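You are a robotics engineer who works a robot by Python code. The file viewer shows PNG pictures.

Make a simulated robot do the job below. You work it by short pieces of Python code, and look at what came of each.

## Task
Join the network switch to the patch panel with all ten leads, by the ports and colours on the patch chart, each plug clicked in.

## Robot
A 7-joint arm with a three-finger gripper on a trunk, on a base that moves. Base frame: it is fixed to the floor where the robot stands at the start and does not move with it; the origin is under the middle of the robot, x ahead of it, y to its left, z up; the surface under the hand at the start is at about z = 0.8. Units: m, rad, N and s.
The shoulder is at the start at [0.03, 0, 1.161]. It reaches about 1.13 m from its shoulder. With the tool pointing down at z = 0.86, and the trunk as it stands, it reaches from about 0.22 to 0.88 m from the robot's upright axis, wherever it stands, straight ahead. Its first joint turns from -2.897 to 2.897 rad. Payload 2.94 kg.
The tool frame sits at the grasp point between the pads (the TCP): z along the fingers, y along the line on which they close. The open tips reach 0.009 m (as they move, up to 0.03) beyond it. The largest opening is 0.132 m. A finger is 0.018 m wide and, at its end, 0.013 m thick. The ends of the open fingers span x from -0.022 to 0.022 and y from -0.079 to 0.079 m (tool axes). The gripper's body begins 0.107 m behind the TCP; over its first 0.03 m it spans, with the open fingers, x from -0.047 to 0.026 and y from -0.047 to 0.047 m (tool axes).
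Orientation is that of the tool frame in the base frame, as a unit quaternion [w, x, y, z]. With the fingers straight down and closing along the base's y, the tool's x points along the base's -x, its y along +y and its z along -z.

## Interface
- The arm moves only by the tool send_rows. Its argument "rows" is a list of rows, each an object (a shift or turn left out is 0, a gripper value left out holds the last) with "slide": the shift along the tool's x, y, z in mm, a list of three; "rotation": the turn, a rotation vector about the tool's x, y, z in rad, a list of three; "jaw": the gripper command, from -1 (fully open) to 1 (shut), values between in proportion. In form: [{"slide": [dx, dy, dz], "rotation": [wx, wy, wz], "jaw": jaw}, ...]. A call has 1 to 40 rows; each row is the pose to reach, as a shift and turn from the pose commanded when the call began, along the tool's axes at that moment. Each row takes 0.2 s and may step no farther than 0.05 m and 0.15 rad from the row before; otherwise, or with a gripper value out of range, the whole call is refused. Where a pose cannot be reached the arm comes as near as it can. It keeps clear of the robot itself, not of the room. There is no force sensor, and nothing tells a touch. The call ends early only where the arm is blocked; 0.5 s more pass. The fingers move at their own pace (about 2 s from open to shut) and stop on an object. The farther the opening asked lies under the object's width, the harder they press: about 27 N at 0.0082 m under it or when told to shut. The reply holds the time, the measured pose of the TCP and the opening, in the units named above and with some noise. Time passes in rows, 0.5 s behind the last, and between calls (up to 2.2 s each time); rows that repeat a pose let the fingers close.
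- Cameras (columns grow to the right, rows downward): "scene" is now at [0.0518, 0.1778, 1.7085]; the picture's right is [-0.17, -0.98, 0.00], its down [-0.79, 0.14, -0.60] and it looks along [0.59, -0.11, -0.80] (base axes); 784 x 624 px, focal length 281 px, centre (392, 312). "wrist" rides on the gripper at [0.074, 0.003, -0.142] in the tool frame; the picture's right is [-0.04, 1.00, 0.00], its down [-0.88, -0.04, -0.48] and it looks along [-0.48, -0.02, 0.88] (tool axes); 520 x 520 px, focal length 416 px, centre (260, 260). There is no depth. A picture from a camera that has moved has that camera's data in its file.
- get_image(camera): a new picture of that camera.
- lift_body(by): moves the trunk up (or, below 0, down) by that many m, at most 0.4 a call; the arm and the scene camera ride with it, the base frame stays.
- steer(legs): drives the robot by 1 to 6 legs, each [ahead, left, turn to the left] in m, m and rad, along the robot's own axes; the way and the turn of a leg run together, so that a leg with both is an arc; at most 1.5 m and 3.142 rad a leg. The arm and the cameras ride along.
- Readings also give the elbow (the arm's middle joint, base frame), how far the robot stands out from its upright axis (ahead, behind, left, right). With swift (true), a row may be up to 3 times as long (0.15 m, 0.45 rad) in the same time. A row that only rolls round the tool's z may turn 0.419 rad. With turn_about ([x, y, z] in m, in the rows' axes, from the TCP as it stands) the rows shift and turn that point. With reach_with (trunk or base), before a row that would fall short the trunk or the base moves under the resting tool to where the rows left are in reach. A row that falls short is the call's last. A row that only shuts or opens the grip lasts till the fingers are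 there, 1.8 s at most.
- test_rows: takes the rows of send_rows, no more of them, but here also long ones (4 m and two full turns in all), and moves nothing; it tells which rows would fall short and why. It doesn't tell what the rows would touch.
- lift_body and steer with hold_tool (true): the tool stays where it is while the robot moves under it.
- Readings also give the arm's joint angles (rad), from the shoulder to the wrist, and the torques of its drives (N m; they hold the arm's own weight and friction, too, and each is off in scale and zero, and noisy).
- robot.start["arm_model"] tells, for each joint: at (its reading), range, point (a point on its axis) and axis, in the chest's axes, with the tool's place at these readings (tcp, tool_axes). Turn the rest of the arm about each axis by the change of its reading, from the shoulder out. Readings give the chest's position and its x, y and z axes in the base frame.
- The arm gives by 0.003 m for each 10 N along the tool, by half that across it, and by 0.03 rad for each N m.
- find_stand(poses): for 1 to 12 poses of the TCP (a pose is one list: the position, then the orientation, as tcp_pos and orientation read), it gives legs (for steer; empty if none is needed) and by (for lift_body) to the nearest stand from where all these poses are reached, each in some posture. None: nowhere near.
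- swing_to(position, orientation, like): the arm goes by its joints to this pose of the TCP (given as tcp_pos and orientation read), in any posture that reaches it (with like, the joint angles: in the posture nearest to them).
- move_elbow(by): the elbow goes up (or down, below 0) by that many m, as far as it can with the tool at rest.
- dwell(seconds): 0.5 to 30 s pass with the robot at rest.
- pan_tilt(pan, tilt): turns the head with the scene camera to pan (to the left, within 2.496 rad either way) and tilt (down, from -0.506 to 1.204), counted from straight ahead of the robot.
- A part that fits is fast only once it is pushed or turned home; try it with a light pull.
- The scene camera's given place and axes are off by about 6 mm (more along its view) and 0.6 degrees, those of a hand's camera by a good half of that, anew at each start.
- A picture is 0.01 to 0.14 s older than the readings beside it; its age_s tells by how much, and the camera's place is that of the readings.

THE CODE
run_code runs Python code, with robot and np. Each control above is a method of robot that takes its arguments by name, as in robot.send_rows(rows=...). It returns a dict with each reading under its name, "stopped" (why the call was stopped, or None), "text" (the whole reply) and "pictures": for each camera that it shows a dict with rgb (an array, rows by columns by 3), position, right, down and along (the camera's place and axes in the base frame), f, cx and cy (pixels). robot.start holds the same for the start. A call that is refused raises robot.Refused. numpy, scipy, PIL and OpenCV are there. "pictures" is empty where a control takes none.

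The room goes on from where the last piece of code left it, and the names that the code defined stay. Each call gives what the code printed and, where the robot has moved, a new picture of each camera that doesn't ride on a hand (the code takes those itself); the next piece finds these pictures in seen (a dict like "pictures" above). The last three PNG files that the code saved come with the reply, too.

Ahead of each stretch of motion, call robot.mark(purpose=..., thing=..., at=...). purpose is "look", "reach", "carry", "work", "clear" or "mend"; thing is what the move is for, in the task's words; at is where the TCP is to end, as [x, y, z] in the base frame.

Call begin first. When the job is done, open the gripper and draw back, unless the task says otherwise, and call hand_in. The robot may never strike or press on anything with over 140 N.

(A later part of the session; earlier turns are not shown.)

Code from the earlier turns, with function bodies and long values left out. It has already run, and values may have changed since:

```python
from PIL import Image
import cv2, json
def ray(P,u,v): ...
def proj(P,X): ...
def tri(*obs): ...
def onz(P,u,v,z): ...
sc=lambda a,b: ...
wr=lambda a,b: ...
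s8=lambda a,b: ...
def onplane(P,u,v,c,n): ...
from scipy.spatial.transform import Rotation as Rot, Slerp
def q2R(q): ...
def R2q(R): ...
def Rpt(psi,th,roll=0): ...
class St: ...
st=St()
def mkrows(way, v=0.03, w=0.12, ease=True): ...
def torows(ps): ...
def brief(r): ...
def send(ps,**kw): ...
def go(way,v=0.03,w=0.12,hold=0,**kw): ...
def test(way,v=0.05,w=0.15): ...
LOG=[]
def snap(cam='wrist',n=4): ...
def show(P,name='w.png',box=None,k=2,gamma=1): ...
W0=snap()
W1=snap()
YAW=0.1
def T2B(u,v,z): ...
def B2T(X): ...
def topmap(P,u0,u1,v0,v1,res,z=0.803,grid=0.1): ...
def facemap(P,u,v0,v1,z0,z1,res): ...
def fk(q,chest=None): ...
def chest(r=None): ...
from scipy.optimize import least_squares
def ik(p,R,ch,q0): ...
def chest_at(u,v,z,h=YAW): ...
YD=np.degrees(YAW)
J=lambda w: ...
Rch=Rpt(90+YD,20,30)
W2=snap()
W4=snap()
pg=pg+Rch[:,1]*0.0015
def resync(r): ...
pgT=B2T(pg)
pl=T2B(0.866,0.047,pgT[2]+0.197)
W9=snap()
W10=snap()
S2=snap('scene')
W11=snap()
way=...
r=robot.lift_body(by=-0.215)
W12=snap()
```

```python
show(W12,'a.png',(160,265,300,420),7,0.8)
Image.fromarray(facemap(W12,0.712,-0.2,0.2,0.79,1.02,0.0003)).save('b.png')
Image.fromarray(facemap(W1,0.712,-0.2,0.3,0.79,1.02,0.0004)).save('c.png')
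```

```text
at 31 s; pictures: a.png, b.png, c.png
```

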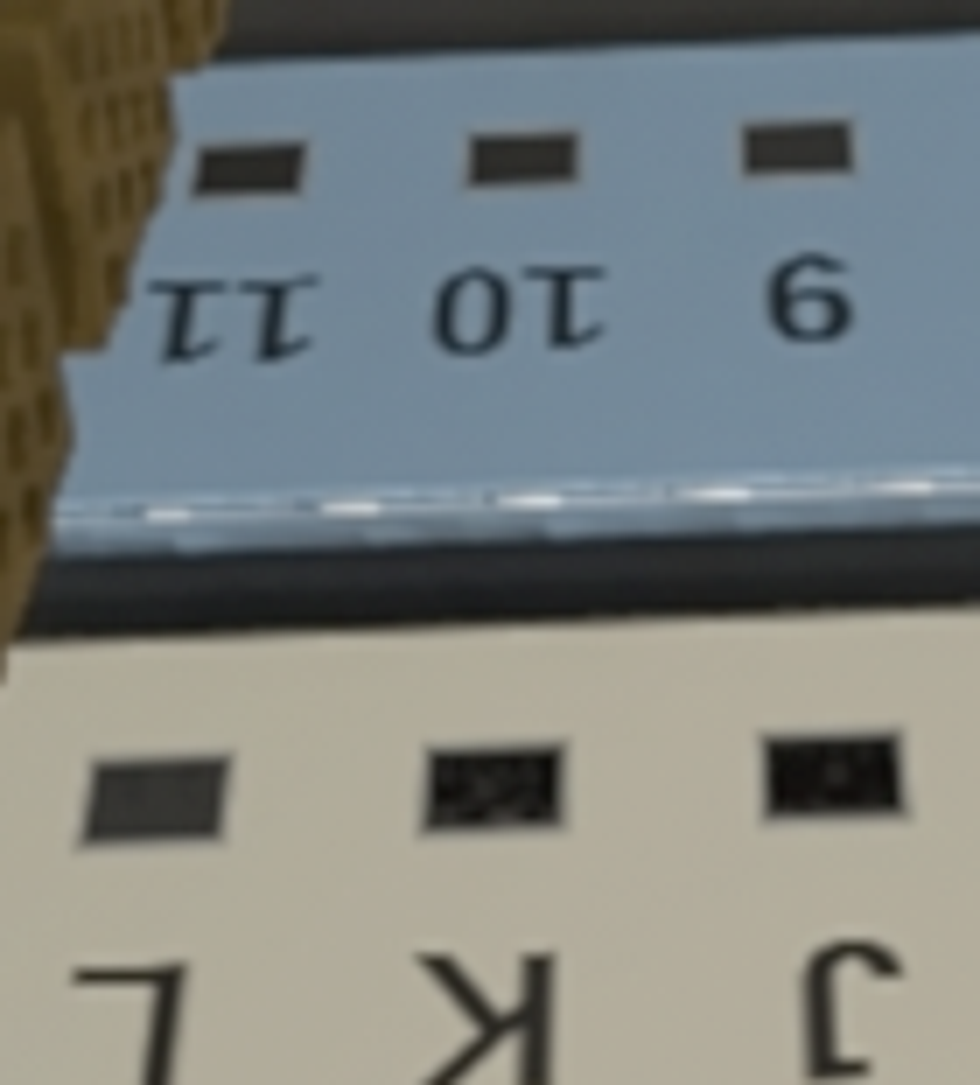

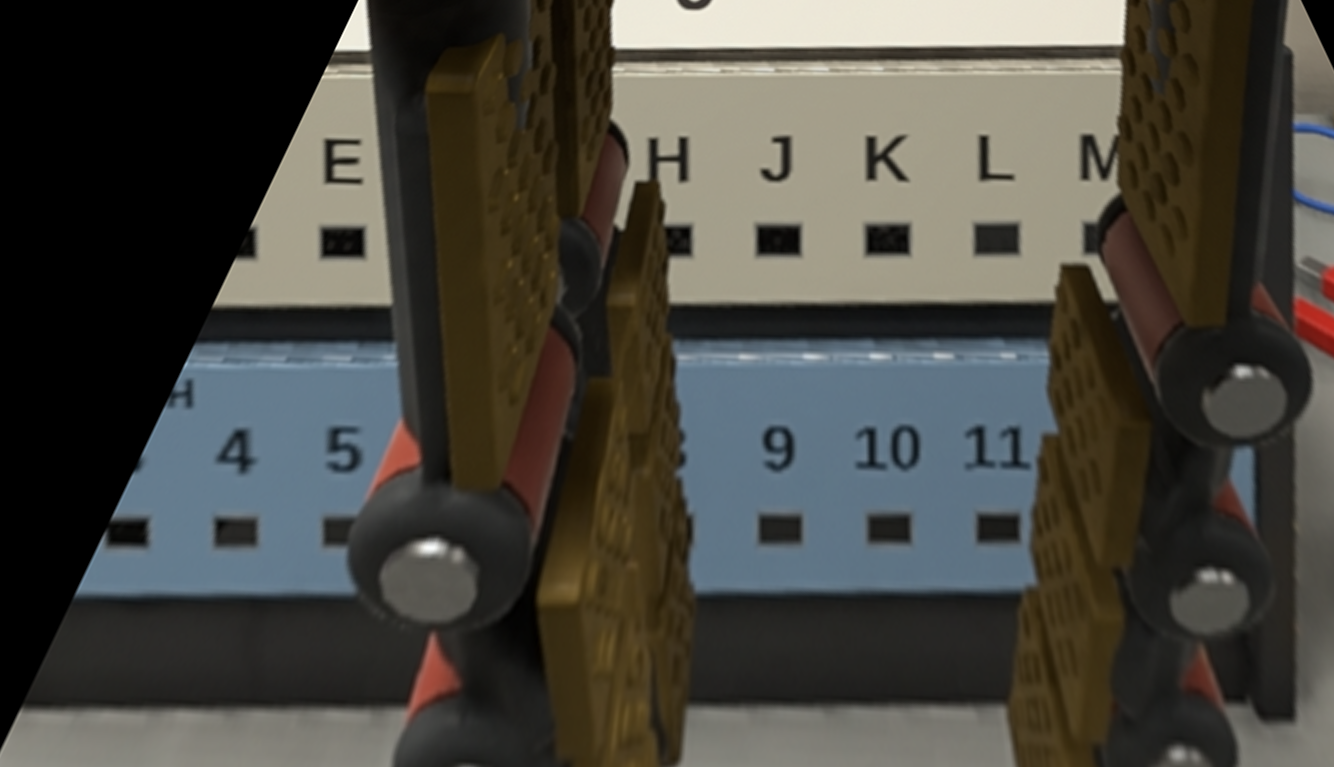

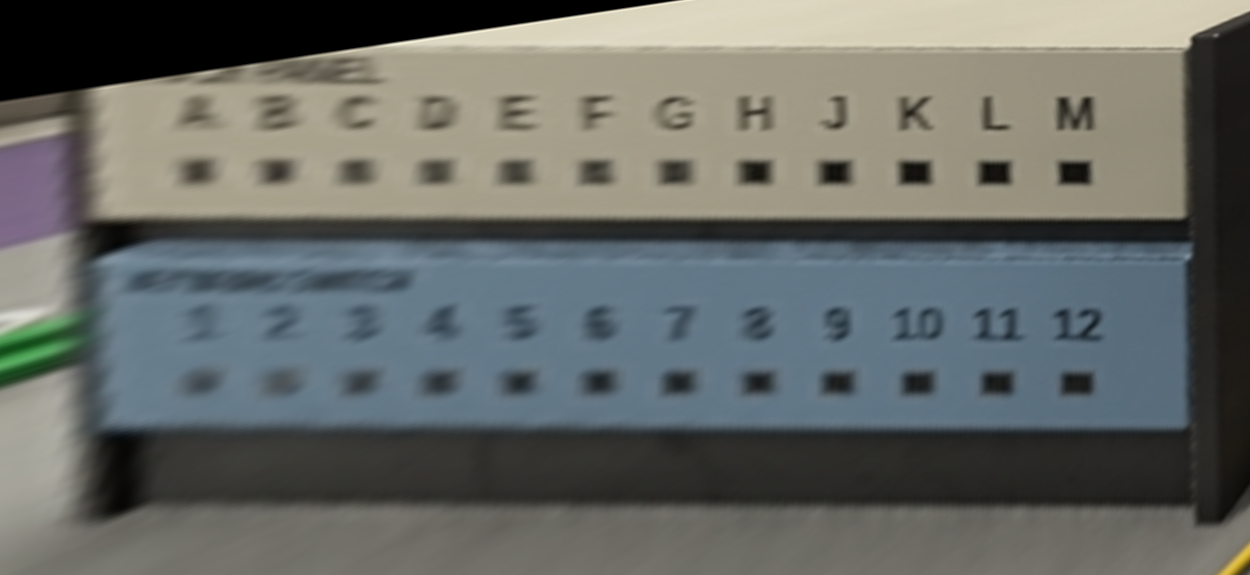

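```python
from scipy import ndimage as ndi
def camR(P):
    M=np.stack([P['right'],P['down'],P['along']],1);U,_,Vt=np.linalg.svd(M);return U@Vt
def withpose(P,c,R):
    Q=dict(P);Q['position']=np.array(c);Q['right'],Q['down'],Q['along']=R[:,0],R[:,1],R[:,2];return Q
# nominal mount
for P in (W0,W1,W2,W9,W12):
    Rt=q2R(P['r']['orientation']);print((Rt.T@(P['position']-P['r']['tcp_pos'])).round(4),Rot.from_matrix(Rt.T@camR(P)).as_rotvec().round(4))
def sample(P,X,img=None):
    q=(proj(P,X)-0.5).astype(np.float32)
    return cv2.remap(P['rgb'].astype(np.float32) if img is None else img,q[...,0],q[...,1],cv2.INTER_CUBIC,borderValue=0)
def portcent(P,u,v,z,hw=0.0115,hh=0.009,res=0.0002,it=3):
    for i in range(it):
        a=np.arange(-hw,hw+1e-9,res);b=np.arange(-hh,hh+1e-9,res);A,B=np.meshgrid(a,b)
        g=sample(P,T2B(u,v+A,z+B)).mean(-1)
        edge=np.r_[g[0],g[-1],g[:,0],g[:,-1]];bg=np.median(edge);dk=np.percentile(g,12)
        w=np.clip((bg*0.9-g)/(bg*0.9-(dk*0.7+0.3*bg)+1e-6),0,1)
        v+=(w*A).sum()/w.sum();z+=(w*B).sum()/w.sum()
    ok=np.abs(edge-bg).max()/bg
    return proj(P,T2B(u,v,z)),v,z,w.sum()*res*res*1e6,ok
OBS=[]
def addobs(P,lst,v1,pitch,zs,zp,u=0.712):
    for row,c in lst:
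        px,v,z,ar,ok=portcent(P,u,v1-(c-1)*pitch,(zs,zp)[row])
        print(P['id'],row,c,px.round(2),round(v,4),round(z,4),round(ar),round(ok,2))
        OBS.append((P,row,c,px))
addobs(W12,[(0,4),(0,9),(0,10),(0,11),(1,5),(1,9),(1,10),(1,11)],0.2273,0.0326,0.861,0.948)
addobs(W1,[(r_,c) for r_ in(0,1) for c in range(3,13)],0.2205,0.0319,0.8665,0.951)
```

```text
[ 0.0728  0.0052 -0.1406] [-0.3823 -0.4005  1.5773]
[ 0.074   0.0037 -0.1407] [-0.3817 -0.4031  1.5746]
[ 0.0737  0.0026 -0.1404] [-0.3847 -0.4011  1.5762]
[ 0.072   0.0022 -0.1418] [-0.3812 -0.3968  1.5791]
[ 0.0749  0.0048 -0.1419] [-0.3796 -0.4032  1.5766]
15 0 4 [471.71 278.23] 0.1295 0.8604 115 0.01
15 0 9 [273.96 286.12] -0.0339 0.8613 116 0.01
15 0 10 [234.69 287.75] -0.0667 0.8615 115 0.01
15 0 11 [189.03 289.28] -0.105 0.8614 206 0.71
15 1 5 [474.45 368.78] 0.0973 0.9474 126 0.04
15 1 9 [279.04 375.84] -0.0334 0.9481 127 0.01
15 1 10 [230.61 377.59] -0.0662 0.9482 129 0.01
15 1 11 [182.32 379.29] -0.0989 0.9484 132 0.01
2 0 3 [298.63 409.32] 0.1558 0.8671 125 0.03
2 0 4 [291.01 400.98] 0.1243 0.867 130 0.03
2 0 5 [282.74 391.92] 0.0926 0.867 124 0.03
2 0 6 [273.62 382.08] 0.0604 0.8672 126 0.02
2 0 7 [263.78 371.23] 0.0286 0.867 121 0.03
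2 0 8 [253.03 359.5 ] -0.0033 0.867 118 0.02
2 0 9 [241.23 346.52] -0.0352 0.8669 117 0.03
2 0 10 [228.24 332.25] -0.0671 0.8668 117 0.02
2 0 11 [213.85 316.5 ] -0.099 0.8668 116 0.03
2 0 12 [197.89 299.01] -0.1307 0.8667 113 0.02
2 1 3 [304.13 474.89] 0.1575 0.9513 130 0.04
2 1 4 [295.87 468.46] 0.1257 0.9514 128 0.03
2 1 5 [286.81 461.24] 0.0938 0.9512 127 0.03
2 1 6 [276.84 453.43] 0.0618 0.9512 126 0.02
2 1 7 [265.98 445.03] 0.03 0.9513 125 0.03
2 1 8 [253.93 435.59] -0.0019 0.9512 123 0.03
2 1 9 [240.54 425.01] -0.0339 0.9511 121 0.03
2 1 10 [225.55 413.24] -0.0659 0.9511 118 0.02
2 1 11 [208.79 400.04] -0.0977 0.951 118 0.02
2 1 12 [189.65 385.11] -0.1298 0.951 117 0.02
at 31 s; pictures: none, as the robot has not moved
```

```python
def crop(P,box,k,gamma=0.6,grid=10):
    im=P['rgb'][box[1]:box[3],box[0]:box[2]];im=(255*(im/255.)**gamma).astype(np.uint8)
    im=np.array(Image.fromarray(im).resize((im.shape[1]*k,im.shape[0]*k),Image.BICUBIC))
    if grid:
        for x in range(-(-box[0]//grid)*grid,box[2],grid):
            cv2.putText(im,str(x),((x-box[0])*k-12,10),0,0.35,(255,0,255),1)
            for y in range(-(-box[1]//grid)*grid,box[3],grid): cv2.circle(im,((x-box[0])*k,(y-box[1])*k),1,(255,0,255),-1)
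        for y in range(-(-box[1]//grid)*grid,box[3],grid): cv2.putText(im,str(y),(0,(y-box[1])*k+4),0,0.35,(255,0,255),1)
    return im
def save(im,name): Image.fromarray(im).save(name)
save(np.hstack([crop(W2,(150,165,210,325),7),crop(W2,(295,165,355,325),7)]),'a.png')
save(np.hstack([crop(W1,(20,175,90,335),7),crop(W1,(405,175,490,335),7)]),'b.png')
save(crop(W4,(200,165,310,325),7),'c.png')
```

```text
at 31 s; pictures: a.png, b.png, c.png
```

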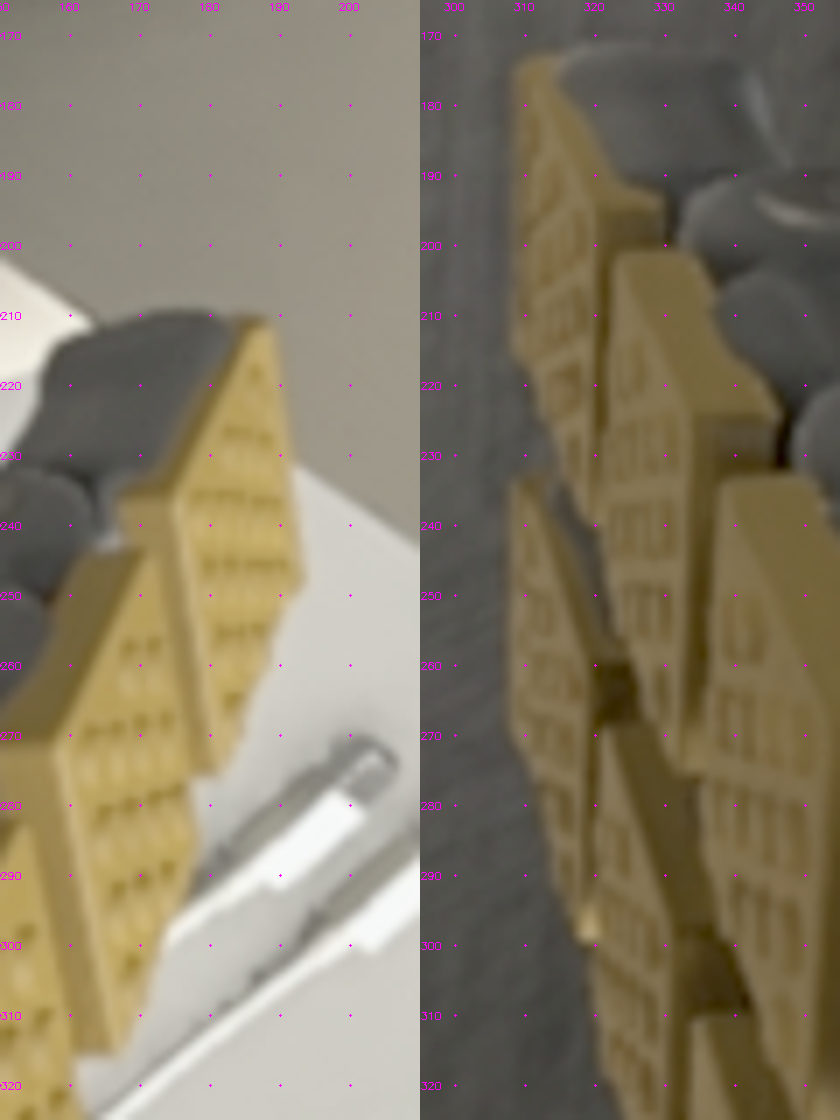

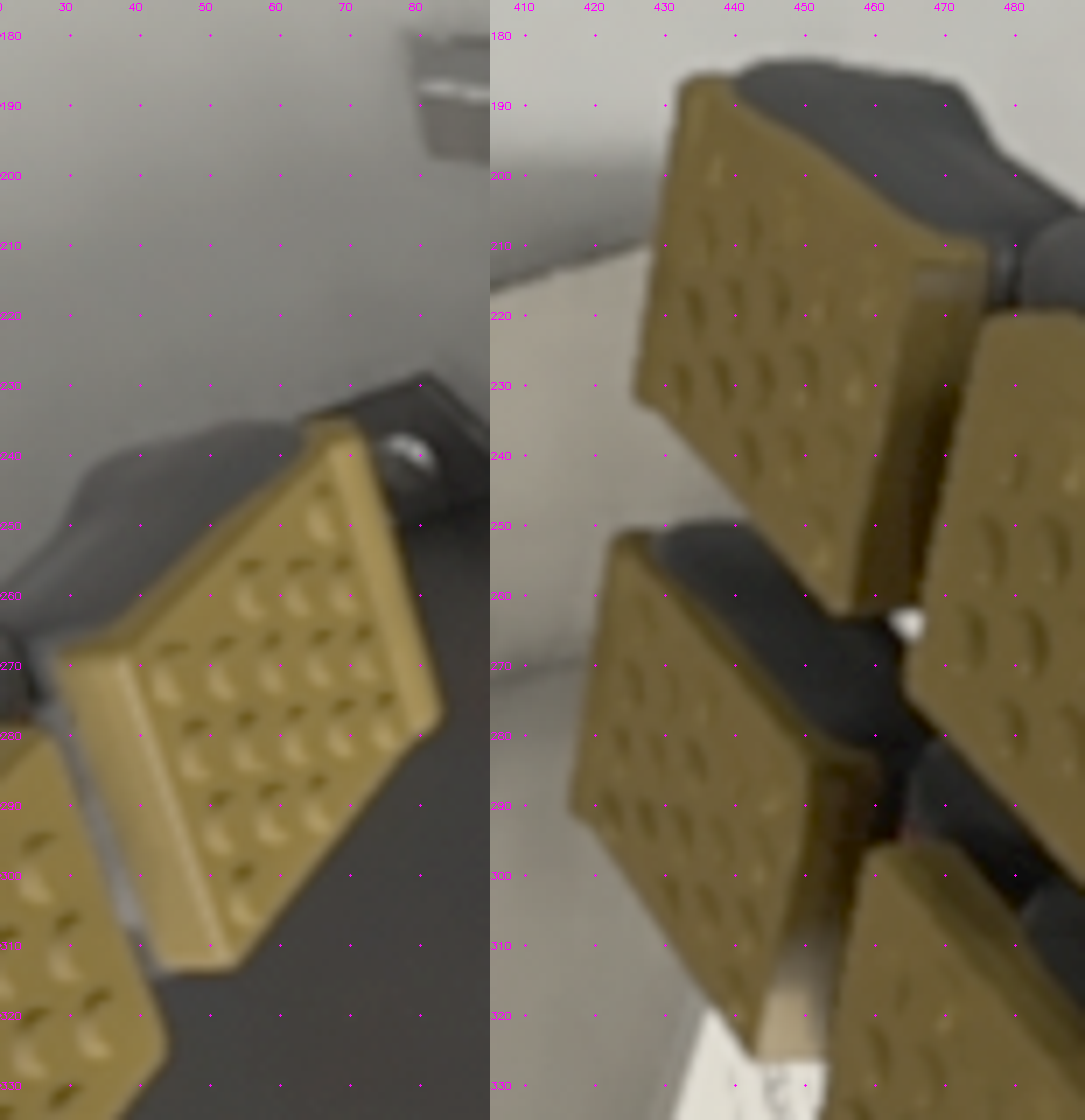

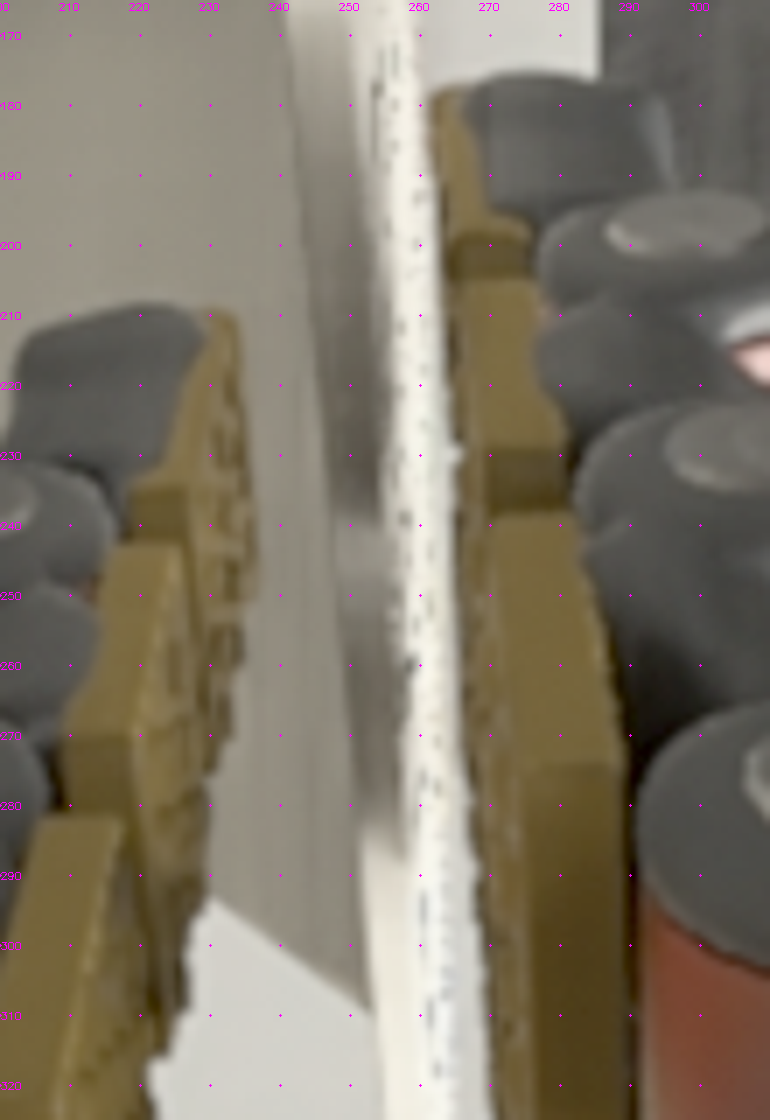

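```python
F=416.3
def nominal_mount():
    a=[];b=[];seen_=set()
    for P in LOG:
        if P['cam']!='wrist' or P['r']['t'] in seen_: continue
        seen_.add(P['r']['t']);Rt=q2R(P['r']['orientation']);a.append(Rt.T@(P['position']-P['r']['tcp_pos']));b.append(Rt.T@camR(P))
    return np.mean(a,0),Rot.from_matrix(np.array(b)).mean().as_matrix(),np.std(a,0)
tN,RN,sd=nominal_mount();print(tN,RN.round(4),sd)
def toolpose(P):
    # mean of the two independent readings of the tool's pose
    R1=q2R(P['r']['orientation']);p1=np.array(P['r']['tcp_pos'])
    R2=camR(P)@RN.T;R=Rot.from_matrix(np.array([R1,R2])).mean().as_matrix()
    p2=P['position']-R@tN
    return (p1+p2)/2,R
def pin(Xc): return 260+F*Xc[...,:2]/Xc[...,2:]
FO=[(0,0.0495,-1,0.009,188.7,210.3),(0,0.0495,-1,-0.009,193.5,248.5),(0,0.0495,1,0.022,308.3,173.3),(0,0.0495,1,0.004,308,215.5),(0,0.0495,1,-0.004,307.6,233),(0,0.0495,1,-0.022,307.6,269.5),
(1,0.132,-1,0.009,70.3,235),(1,0.132,-1,-0.009,83.2,277.5),(1,0.132,1,0.022,432.3,186.2),(1,0.132,1,0.004,425.5,232),(1,0.132,1,-0.004,422.3,251),(1,0.132,1,-0.022,416.3,291.5),
(2,0.0119,-1,0.009,233.5,209.3),(2,0.0119,-1,-0.009,236.5,247.5),(2,0.0119,1,0.022,261.8,178)]
OBS=[o for o in OBS if not(o[0] is W12 and o[1]==0 and o[2]==11)]
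px,v_,z_,ar,ok=portcent(W0,0.712,-0.129,0.949,hw=0.009,hh=0.008);print(px,v_,z_,ar,ok);OBS.append((W0,1,12,px))
def rackpt(k,row,c,du=0,dv=0,dz=0):
    u0,v1,zs,zp,pitch,yaw=k[:6]
    d=-(c-6.5)*pitch+dv
    return T2B(u0+du*np.cos(yaw)-d*np.sin(yaw),v1+d*np.cos(yaw)+du*np.sin(yaw),(zs,zp)[row]+dz)
def BA(verbose=True):
    imgs=[];[imgs.append(o[0]) for o in OBS if not any(o[0] is i for i in imgs)]
    idx={id(P):i for i,P in enumerate(imgs)};tp=[toolpose(P) for P in imgs]
    x0=np.r_[np.zeros(6),0.712,0.048,0.861,0.948,0.0326,0,0.027,0.009,0.03,0,0.009,0.013,np.zeros(6*len(imgs))]
    def f(x):
        tc=tN+x[:3];Rc=RN@Rot.from_rotvec(x[3:6]).as_matrix();k=x[6:12];res=[x[:3]/0.003,x[3:6]/0.006]
        cams=[]
        for i,(p,R) in enumerate(tp):
            e=x[18+6*i:24+6*i];R_=Rot.from_rotvec(e[3:]).as_matrix()@R;cams.append((p+e[:3]+R_@tc,R_@Rc));res+=[e[:3]/0.0006,e[3:]/0.0015]
        for P,row,c,px in OBS:
            cp,cR=cams[idx[id(P)]];res.append((pin((rackpt(k,row,c)-cp)@cR)-px)/0.15)
        for g,w,s,xx,u,v in FO:
            hw,off=x[16],x[17]
            X={0.009:hw,-0.009:-hw,0.022:off+hw,0.004:off-hw,-0.004:-off+hw,-0.022:-off-hw}[xx]
            res.append((pin((np.array([X,s*(w/2+x[15]),x[12+g]])-tc)@Rc)-[u,v])/0.6)
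        res.append([(x[13]-0.009)/0.001,x[15]/0.0015,(x[16]-0.009)/0.0005,(x[17]-0.013)/0.0005])
        return np.concatenate(res)
    s=least_squares(f,x0,x_scale=0.001);x=s.x;sd=np.sqrt(np.diag(np.linalg.inv(s.jac.T@s.jac)))
    if verbose:
        for n,a,b in zip('tx ty tz rx ry rz u0 vc zs zp pitch yaw tip49 tip132 tip12 dy hw off'.split(),x,sd): print(n,round(a*1000,2),'+-',round(b*1000,2),end='; ')
        print('\nchi2',2*s.cost,len(s.fun)-len(x));print((x[18:].reshape(-1,6)*1000).round(1))
    return x,s
x,s=BA();print(s.fun[-34:-4].round(1));print(s.fun[24:-34].round(1))
```

```text
[ 0.07367173  0.00319287 -0.14134326] [[-4.330e-02 -8.783e-01 -4.761e-01]
 [ 9.991e-01 -3.790e-02 -2.090e-02]
 [ 3.000e-04 -4.765e-01  8.792e-01]] [0.00102586 0.00108564 0.00075011]
[228.48682885 384.19992784] -0.1284691045836112 0.9481877395489691 121.88243 0.06380713
tx -2.17 +- 0.3; ty 4.29 +- 0.29; tz 8.04 +- 1.0; rx 1.89 +- 1.45; ry 0.01 +- 1.59; rz 5.3 +- 1.13; u0 710.38 +- 0.76; vc 50.05 +- 0.75; zs 859.19 +- 1.0; zp 943.93 +- 0.97; pitch 31.91 +- 0.09; yaw -4.71 +- 2.0; tip49 29.31 +- 1.01; tip132 8.1 +- 0.94; tip12 27.72 +- 1.05; dy 0.16 +- 0.12; hw 8.99 +- 0.07; off 12.98 +- 0.09; 
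chi2 32.32068561548895 78
[[-0.3  0.2 -0.2  0.4 -0.  -0.3]
 [ 0.3  0.1  0.1 -0.2  0.4  0.1]
 [ 0.1 -0.3  0.1 -0.4 -0.3 -0.5]]
[-0.  -0.6  0.8 -0.1  0.6  0.8  0.5  0.2  1.  -0.1  0.5 -0.3  0.3  1.5
 -1.2 -0.5 -0.2 -0.6 -0.8  0.4 -0.4  0.5 -0.5 -0.8  0.  -0.1  0.4  1.1
 -0.3 -1.3]
[-0.2  0.4 -0.3  0.1  0.3 -0.4  0.4 -0.2 -0.2 -0.1 -0.2 -0.1  0.2  0.2
  0.   0.5 -0.4 -0.1 -0.7 -0.5 -0.  -0.7  0.1 -0.2  0.2 -0.3  0.3  0.2
  0.4  0.5  0.5  0.5  0.   0.1  0.3  0.1  0.  -0.4  0.   0.4  0.3  0.7
  0.  -0.4 -0.1 -0.5 -0.1 -0.  -0.1  0.2 -0.6  0.1 -0.3 -0.2 -0.1  0.1]
at 31 s; pictures: none, as the robot has not moved
```

```python
class C: pass
def setcal(x):
    C.tc=tN+x[:3];C.Rc=RN@Rot.from_rotvec(x[3:6]).as_matrix();C.k=x[6:12].copy();C.tip=x[12:15].copy()
setcal(x)
def cal(P):
    p,R=toolpose(P);return withpose(P,p+R@C.tc,R@C.Rc)
def toolcam(P): return withpose(P,C.tc,C.Rc)
A1,A12,A0=cal(W1),cal(W12),cal(W0)
save(np.hstack([crop(W1,(60,130,150,220),9,0.8),crop(W12,(5,235,95,325),9,0.8)]),'a.png')
save(np.hstack([topmap(A1,0.68,0.80,-0.31,-0.19,0.0002,z=0.813,grid=0.02),topmap(A12,0.68,0.80,-0.31,-0.19,0.0002,z=0.813,grid=0.02)]),'b.png')
```

```text
at 31 s; pictures: a.png, b.png
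```

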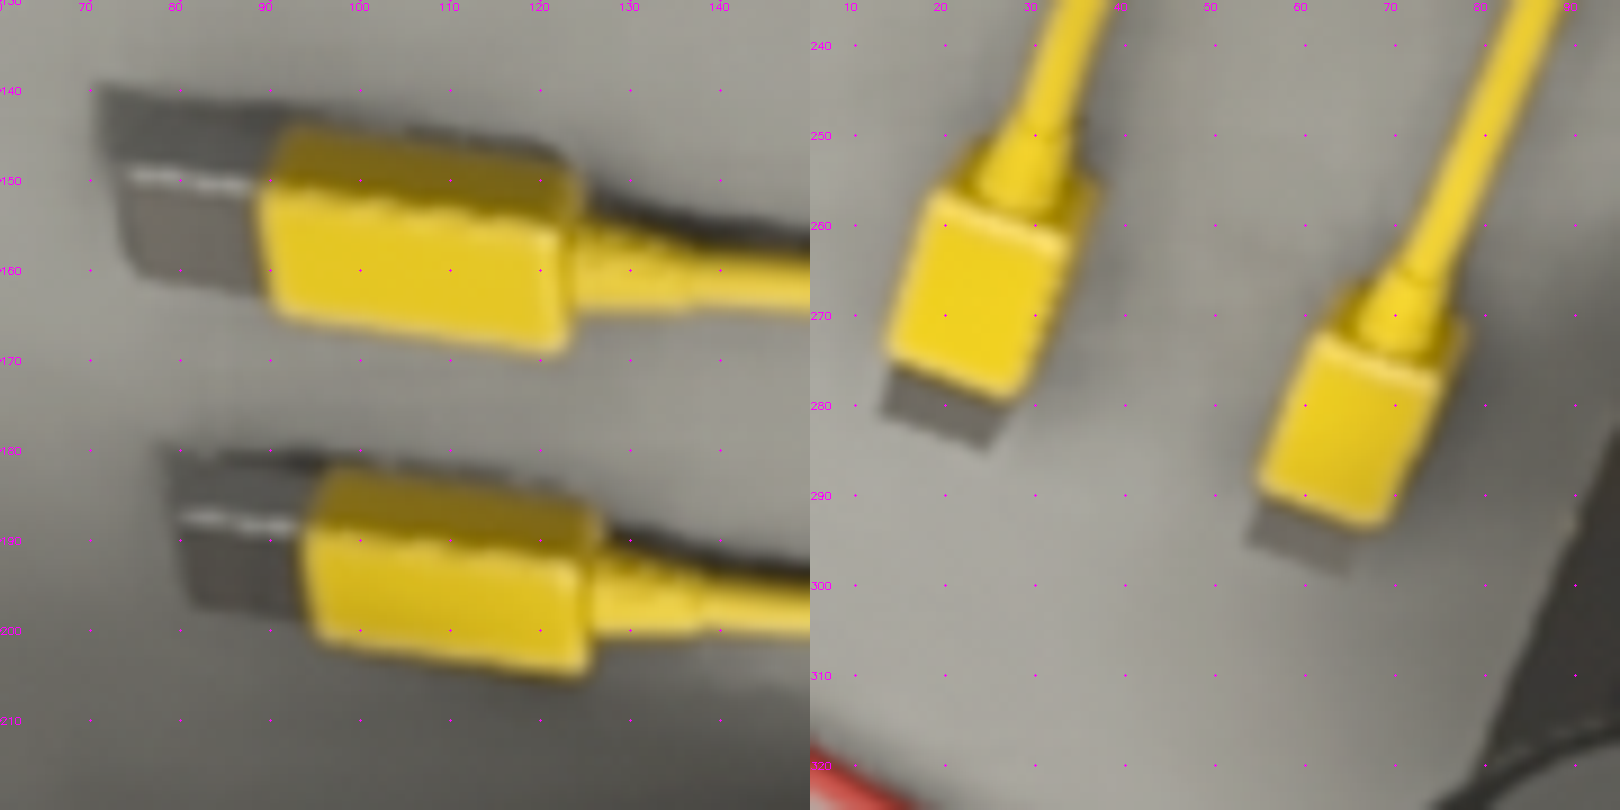

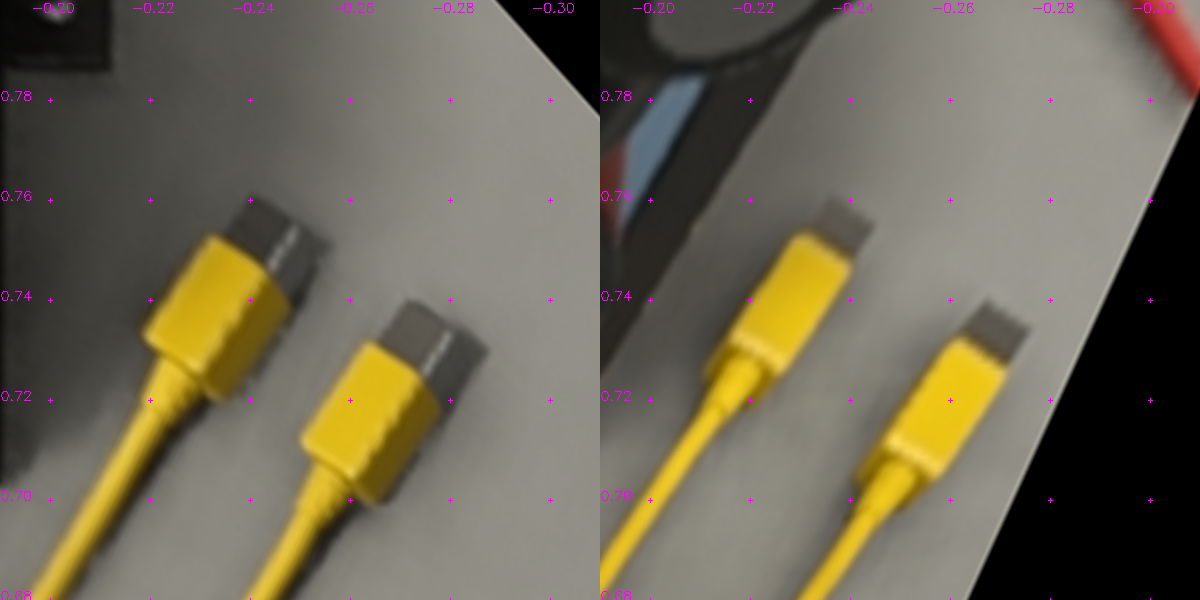

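```python
for a,b in [((88.8,150.8),(13,274.5)),((122.3,155.3),(18.5,255.5)),((123.5,169.7),(34,261.5)),((90.8,165.3),(28,280)),((73,149),(12.3,281)),((74.5,161),(24.8,285.7))]:
    X,e=tri((A1,*a),(A12,*b));print(B2T(X).round(4),e)
# plug frame: origin at centre of the body's front face, x forward, y left, z up
from scipy.spatial import ConvexHull
D=dict(L=0.024,W=0.014,H=0.011,r=0.0012,l=0.012,w=0.0117,h=0.008,rt=0.0006)
def boxpts(x0,x1,w,h): return np.array([[x,y,z] for x in(x0,x1) for y in(-w/2,w/2) for z in(-h/2,h/2)])
def sil_samples(P,p,R,part,D,step=1.5):
    # silhouette samples: (corner i, corner j, t)
    c=corners(part,D);q=proj(P,p+c@R.T);hull=ConvexHull(q).vertices;out=[]
    for i,j in zip(hull,np.roll(hull,-1)):
        L=np.linalg.norm(q[i]-q[j]);n=int((L-2)/step)
        for t in (np.arange(n)+0.5)/max(n,1): out.append((i,j,(1+t*(L-2))/L))
    return out
def corners(part,D):
    if part=='body': r=D['r'];return boxpts(-D['L']+r,-r,D['W']-2*r,D['H']-2*r)
    r=D['rt'];return boxpts(0,D['l']-r,D['w']-2*r,D['h']-2*r)
def sil_eval(P,p,R,part,D,S):
    S=np.array(S);i=S[:,0].astype(int);j=S[:,1].astype(int);t=S[:,2:3]
    c=p+corners(part,D)@R.T;q=proj(P,c);X=c[i]*(1-t)+c[j]*t;x=proj(P,X)
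    e=q[j]-q[i];e/=np.linalg.norm(e,axis=1)[:,None];n=np.stack([e[:,1],-e[:,0]],1)
    d=X-P['position'];z=d@P['along'];r=D['r'] if part=='body' else D['rt']
    xn=(x-260)/P['f'];sc_=np.sqrt(1+((xn*n).sum(1))**2)
    return x+n*(r*P['f']/z*sc_)[:,None],n,X
def inside(q,pts,m=0):
    h=ConvexHull(q);return (pts@h.equations[:,:2].T+h.equations[:,2]).max(1)<m
COL={'yellow':(0.5,0.5,-1),'blue':(-0.7,-0.3,1),'green':(-0.7,1,-0.3),'red':(1,-0.5,-0.5),'white':(.33,.33,.33)}
def edge_search(img,x,n,sign,rad,thr):
    s=np.arange(-rad-1.5,rad+1.51,0.125);q=x[:,None]+n[:,None]*s[None,:,None]-0.5
    g=ndi.map_coordinates(img,[q[...,1],q[...,0]],order=3,mode='nearest')
    d=-(ndi.gaussian_filter1d(g,3,axis=1,order=1))*8
    d=np.abs(d) if sign==0 else d*sign
    dd=d*np.exp(-0.5*(s/(1.2*rad))**2);dd[:,np.abs(s)>rad]=0;k=dd.argmax(1)
    for _ in range(6):
        k=np.clip(k,1,len(s)-2);a=np.arange(len(k));k=k+(d[a,k+1]>d[a,k]).astype(int)-(d[a,k-1]>d[a,k]).astype(int)
    k=np.clip(k,1,len(s)-2);y0,y1,y2=d[a,k-1],d[a,k],d[a,k+1]
    off=s[k]+0.125*np.clip(0.5*(y0-y2)/(y0-2*y1+y2-1e-9),-1,1)
    return off,(y1>thr)&(np.abs(off)<rad)
def measure(P,p,R,col,D,rad,mask=None,tip=True):
    im=P['rgb'].astype(float);out=[]
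    body=proj(P,p+boxpts(-D['L'],0,D['W'],D['H'])@R.T)
    boot=proj(P,p+boxpts(-D['L']-0.03,-D['L'],0.008,0.008)@R.T)
    for part in ('body','tip') if tip else ('body',):
        S=np.array(sil_samples(P,p,R,part,D));x,n,X=sil_eval(P,p,R,part,D,S)
        ok=(x>3).all(1)&(x<517).all(1)
        if part=='body': ok&=~inside(boot,x,1.0);img=im@np.array(COL[col]);sign=1;thr=6
        else: ok&=~inside(body,x,1.5);img=im.mean(-1);sign=0;thr=4
        if mask is not None: ok&=~mask[np.clip(x[:,1],0,519).astype(int),np.clip(x[:,0],0,519).astype(int)]
        if ok.sum()==0: continue
        S,x,n=S[ok],x[ok],n[ok];off,g=edge_search(img,x,n,sign,rad,thr)
        if g.sum(): out.append((part,S[g],(x+n*off[:,None])[g]))
    return out
def eres(P,p,R,D,M):
    r=[]
    for part,S,y in M:
        x,n,_=sil_eval(P,p,R,part,D,S);r.append(((y-x)*n).sum(1)*(1 if part=='body' else 0.6))
    return np.concatenate(r)
def overlay(P,poses,D=D,k=8,M=None,pad=22,extra=None,gamma=0.8):
    allq=np.vstack([proj(P,p+boxpts(-D['L'],D['l'],D['W'],D['H'])@R.T) for p,R in poses]);c=(allq.min(0)+allq.max(0))/2;h=int(max(np.ptp(allq,axis=0))/2+pad)
    x0,y0=np.clip(c.astype(int)-h,0,520-2*h);box=(x0,y0,x0+2*h,y0+2*h);im=crop(P,box,k,gamma,0)
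    def dot(x,col):
        for a in x: cv2.circle(im,tuple(((a-[x0,y0])*k*16).astype(int).tolist()),20,col,-1,cv2.LINE_AA,4)
    for p,R in poses:
        for part in('body','tip'): dot(sil_eval(P,p,R,part,D,sil_samples(P,p,R,part,D,2.5))[0],(255,0,255))
    if M:
        for part,S,y in M: dot(y,(0,255,255))
    if extra is not None: dot(extra,(0,255,0))
    return cv2.resize(im,(640,640),interpolation=cv2.INTER_AREA)
Rz=lambda a:Rot.from_euler('z',a).as_matrix()
keys=['L','W','H','l','w']
x0=np.r_[0.728,-0.268,-0.52,0.749,-0.235,-0.52,0.8,[D[k] for k in keys],0,0,0]
def unpack(x):
    d=dict(D);d.update(zip(keys,x[7:12]));return d,[(T2B(x[3*i],x[3*i+1],x[6]+d['H']/2),Rz(YAW+x[3*i+2])) for i in(0,1)]
for rad in(4,3,2,1.5):
    d,ps=unpack(x0);Ms=[[measure(P,p,R,'yellow',d,rad) for p,R in ps] for P in(A1,A12)]
    def f(x):
        d,ps=unpack(x);return np.concatenate([eres(P,p+e,R,d,M) for P,MM,e in zip((A1,A12),Ms,(x[12:15],-x[12:15])) for (p,R),M in zip(ps,MM)]+[x[12:15]/0.0005])
    s=least_squares(f,x0,loss='soft_l1',f_scale=0.3,x_scale=0.001);x0=s.x
print(x0.round(4),np.sqrt(np.mean(s.fun**2)));d,ps=unpack(x0)
save(np.hstack([overlay(P,ps,d,M=MM[0]+MM[1],pad=8) for P,MM in zip((A1,A12),Ms)]),'a.png')
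```

```text
[ 0.7265 -0.2733  0.8111] [0.0006, 0.0006]
[ 0.7054 -0.2593  0.8104] [0.0001, 0.0001]
[ 0.7128 -0.2479  0.8108] [0.0002, 0.0002]
[ 0.734  -0.2621  0.8113] [0.0007, 0.0007]
[ 0.7369 -0.2792  0.8095] [0.0, 0.0]
[ 0.7437 -0.2699  0.8094] [0.0001, 0.0001]
[ 7.303e-01 -2.680e-01 -5.921e-01  7.517e-01 -2.366e-01 -6.004e-01
  8.001e-01  2.380e-02  1.280e-02  1.150e-02  1.220e-02  1.160e-02
 -1.000e-04 -0.000e+00 -1.000e-04] 0.20253510283262288
at 31 s; pictures: a.png
```

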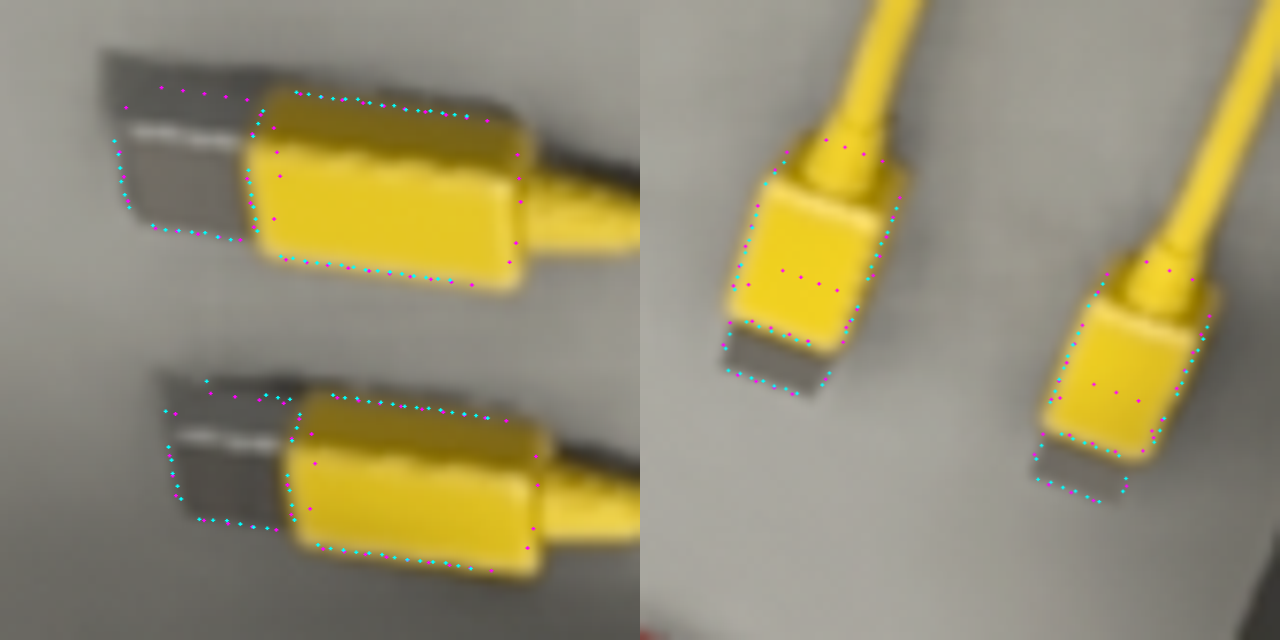

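```python
D.update(L=0.025,W=0.013,H=0.011)
ZT=0.800;TH=12
tipz=lambda w:0.02945-0.06+np.sqrt(0.06**2-(w/2-0.0205)**2)
def grasp_pose(p,psi,th=TH,back=0.0232,w=0.0125,dz=0):
    # p: centre of the body's front face; psi: heading in deg (base frame)
    R=Rpt(psi,th);f=np.array([np.cos(np.radians(psi)),np.sin(np.radians(psi)),0])
    T=np.array(p)-f*back;T[2]=ZT+0.022*np.sin(np.radians(th))+dz
    return T-R[:,2]*tipz(w),R
pp,Rp=ps[0];psi=np.degrees(np.arctan2(Rp[1,0],Rp[0,0]))
g,Rg=grasp_pose(pp,psi)
way=[(T2B(0.615,-0.21,0.95),Rpt(-15,12),J(0.035)),(g+[0,0,0.04],Rg,J(0.027),0.025)]
test(way)
r=go(way)
W13=snap();show(W13,'a.png',k=1.8)
S3=snap('scene');show(S3,'b.png',(420,270,560,400),6)
```

```text
every row is in reach
t 34.8 tcp [0.7253, -0.1789, 0.8703] err mm [-2.6  1.1 -1.4] rot [ 0.001 -0.002 -0.002] grip 0.0266 stop None
at 35 s; pictures: scene, a.png, b.png
```

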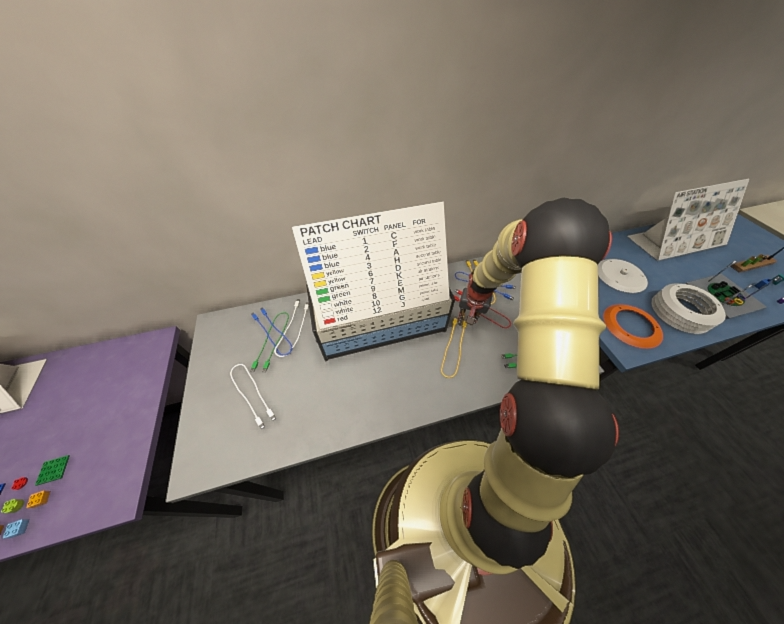

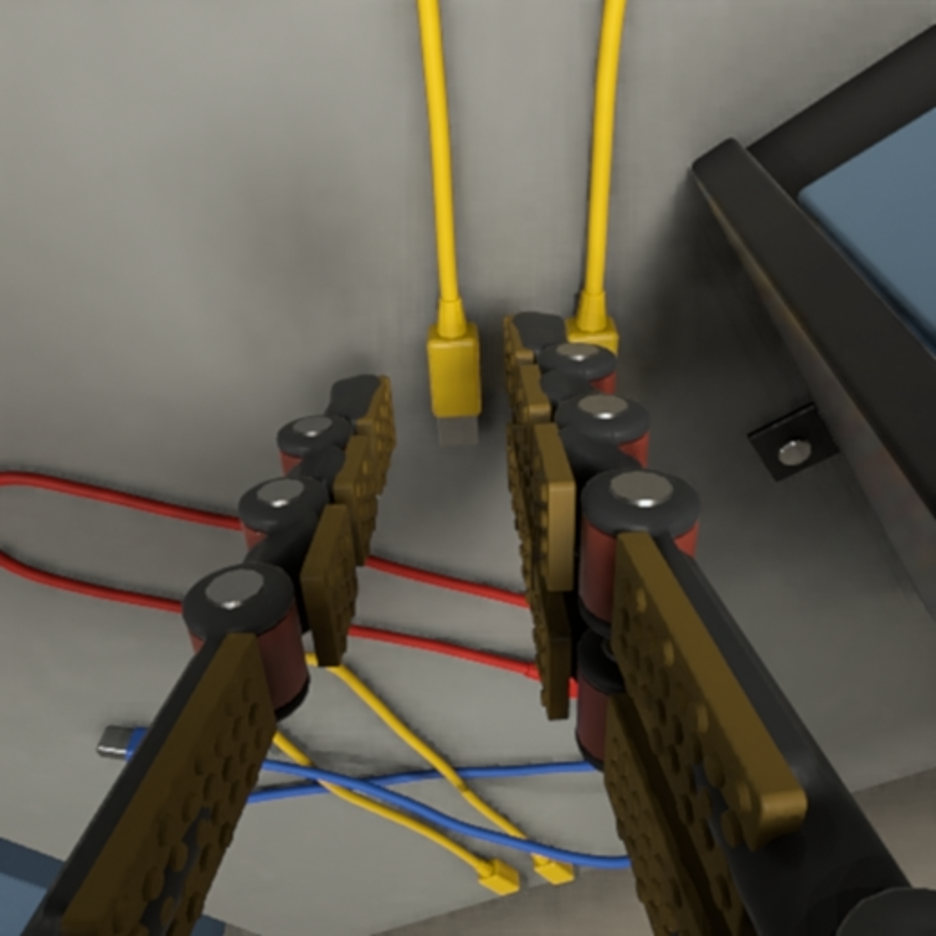

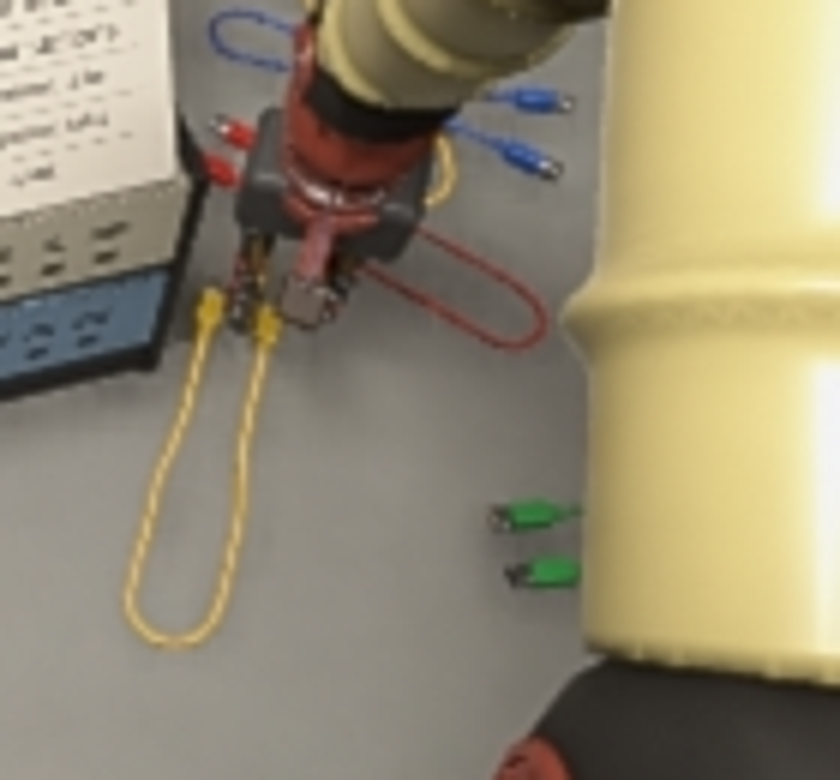

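```python
def measure(P,p,R,col,D,rad,mask=None,tip=True):
    im=P['rgb'].astype(float);out=[]
    body=proj(P,p+boxpts(-D['L'],0,D['W'],D['H'])@R.T)
    a=np.linspace(0,2*np.pi,12,endpoint=False)
    boot=proj(P,p+np.vstack([np.c_[np.full(12,x_),r_*np.cos(a),r_*np.sin(a)] for x_,r_ in((-D['L'],0.0038),(-D['L']-0.02,0.0025))])@R.T)
    for part in ('body','tip') if tip else ('body',):
        S=np.array(sil_samples(P,p,R,part,D,1.0));x,n,X=sil_eval(P,p,R,part,D,S)
        ok=(x>3).all(1)&(x<517).all(1)
        if part=='body': ok&=~inside(boot,x,1.0);img=im@np.array(COL[col]);sign=1;thr=6
        else: ok&=~inside(body,x,1.5);img=im.mean(-1);sign=0;thr=4
        if mask is not None: ok&=~mask[np.clip(x[:,1],0,519).astype(int),np.clip(x[:,0],0,519).astype(int)]
        if ok.sum()==0: continue
        S,x,n=S[ok],x[ok],n[ok];off,g=edge_search(img,x,n,sign,rad,thr)
        if g.sum(): out.append((part,S[g],(x+n*off[:,None])[g]))
    return out
A13=cal(W13);cams=(A1,A12,A13)
x0=np.r_[x0[:7],[D[k] for k in keys],np.zeros(9)]
for rad in(5,3,2,1.5):
    d,ps=unpack(x0);Ms=[[measure(P,p+x0[12+3*i:15+3*i],R,'yellow',d,rad) for p,R in (ps if i<2 else ps[:1])] for i,P in enumerate(cams)]
    def f(x):
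        d,ps=unpack(x);return np.concatenate([eres(P,p+x[12+3*i:15+3*i],R,d,M) for i,(P,MM) in enumerate(zip(cams,Ms)) for (p,R),M in zip(ps,MM)]+[x[12:]/0.0007*0.4])
    s=least_squares(f,x0,loss='soft_l1',f_scale=0.3,x_scale=0.001);x0=s.x
np.set_printoptions(suppress=True,linewidth=160)
print(x0.round(4),np.sqrt(np.mean(s.fun**2)));d,ps=unpack(x0)
save(np.hstack([overlay(A13,[(ps[0][0]+x0[18:],ps[0][1])],d,M=Ms[2][0],pad=15),overlay(A1,[(ps[0][0]+x0[12:15],ps[0][1])],d,M=Ms[0][0],pad=15)]),'a.png')
p_,R_=toolpose(W13);print((p_-st.p)*1000,Rot.from_matrix(R_@st.R.T).as_rotvec())
```

```text
[ 0.7285 -0.2668 -0.6003  0.7496 -0.2357 -0.609   0.8033  0.0249  0.0133  0.0106  0.0117  0.0116 -0.     -0.0025 -0.      0.0008  0.0001 -0.0008 -0.0007
  0.0007  0.0011] 0.2663818904314019
[-2.75513845  0.9950684  -1.20430799] [ 0.00073228 -0.00077871 -0.00144949]
at 35 s; pictures: a.png
```

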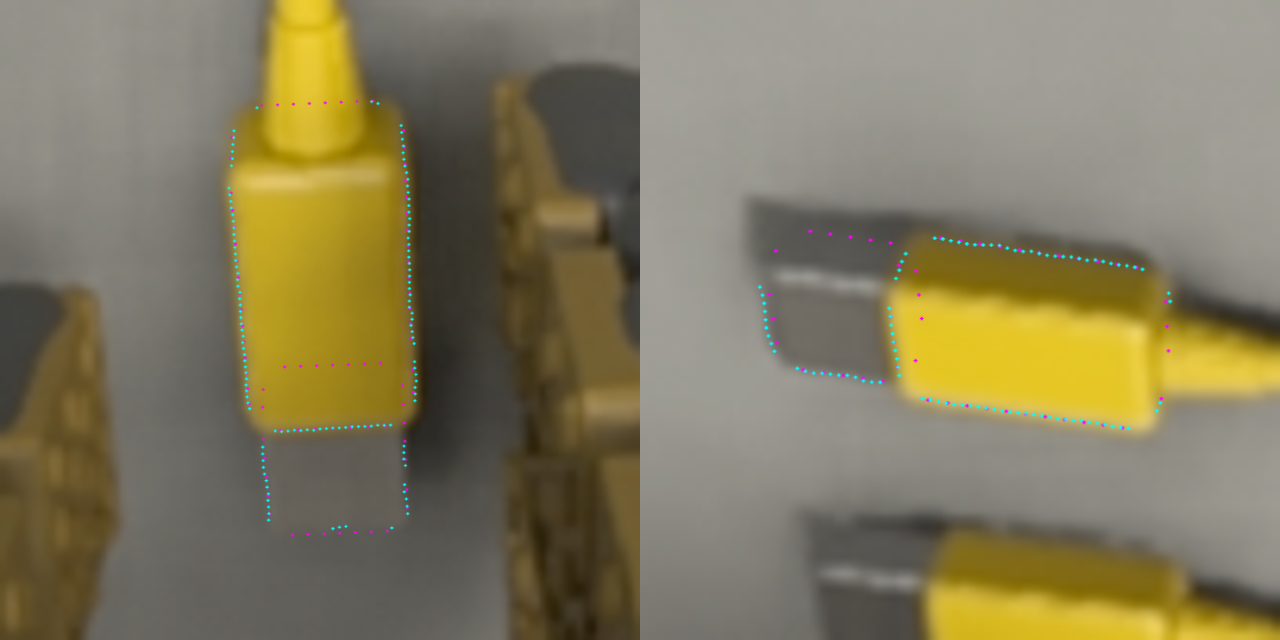

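```python
COL={'yellow':(0,0,-1),'blue':(-1,0,0),'green':(-1,0,0),'red':(0,-1,0),'white':(.33,.33,.33)}
keys=['L','W','H','l','w','r','h']
def unpack(x):
    d=dict(D);d.update(zip(keys,x[7:14]));return d,[(T2B(x[3*i],x[3*i+1],x[6]+d['H']/2),Rz(YAW+x[3*i+2])) for i in(0,1)]
x0=np.r_[0.7303,-0.268,-0.6,0.7517,-0.2366,-0.6,0.8,[D[k] for k in keys],np.zeros(9)]
for rad in(5,3,2,1.5,1.5):
    d,ps=unpack(x0);Ms=[[measure(P,p+x0[14+3*i:17+3*i],R,'yellow',d,rad) for p,R in (ps if i<2 else ps[:1])] for i,P in enumerate(cams)]
    def f(x):
        d,ps=unpack(x);return np.concatenate([eres(P,p+x[14+3*i:17+3*i],R,d,M) for i,(P,MM) in enumerate(zip(cams,Ms)) for (p,R),M in zip(ps,MM)]+[x[14:]/0.0007*1.0,[(x[12]-0.0015)/0.0005,(x[13]-0.008)/0.0003]])
    s=least_squares(f,x0,loss='soft_l1',f_scale=0.3,x_scale=0.001);x0=s.x
print(x0.round(4),np.sqrt(np.mean(s.fun**2)));d,ps=unpack(x0)
save(np.hstack([overlay(A13,[(ps[0][0]+x0[20:],ps[0][1])],d,M=Ms[2][0],pad=15),overlay(A1,[(ps[0][0]+x0[14:17],ps[0][1])],d,M=Ms[0][0],pad=15)]),'a.png')
# table height from the foot of the rack's cheek
for a,b in[((345/2,435/2),(216.5/2,500/2))]: print(B2T(tri((A1,*a),(A12,*b))[0]))
save(np.hstack([crop(W1,(155,205,195,245),10),crop(W12,(95,235,135,275),10),crop(W13,(378,68,418,108),10)]),'b.png')
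```

```text
[ 0.7317 -0.2686 -0.5993  0.7533 -0.2369 -0.586   0.798   0.0245  0.0126  0.0094  0.0115  0.0122 -0.0015  0.0112  0.0001  0.      0.0001  0.0001  0.0001
  0.0001 -0.0005 -0.0002 -0.0009] 0.6756700348606989
[ 0.71008819 -0.18089425  0.8022    ]
at 35 s; pictures: a.png, b.png
```

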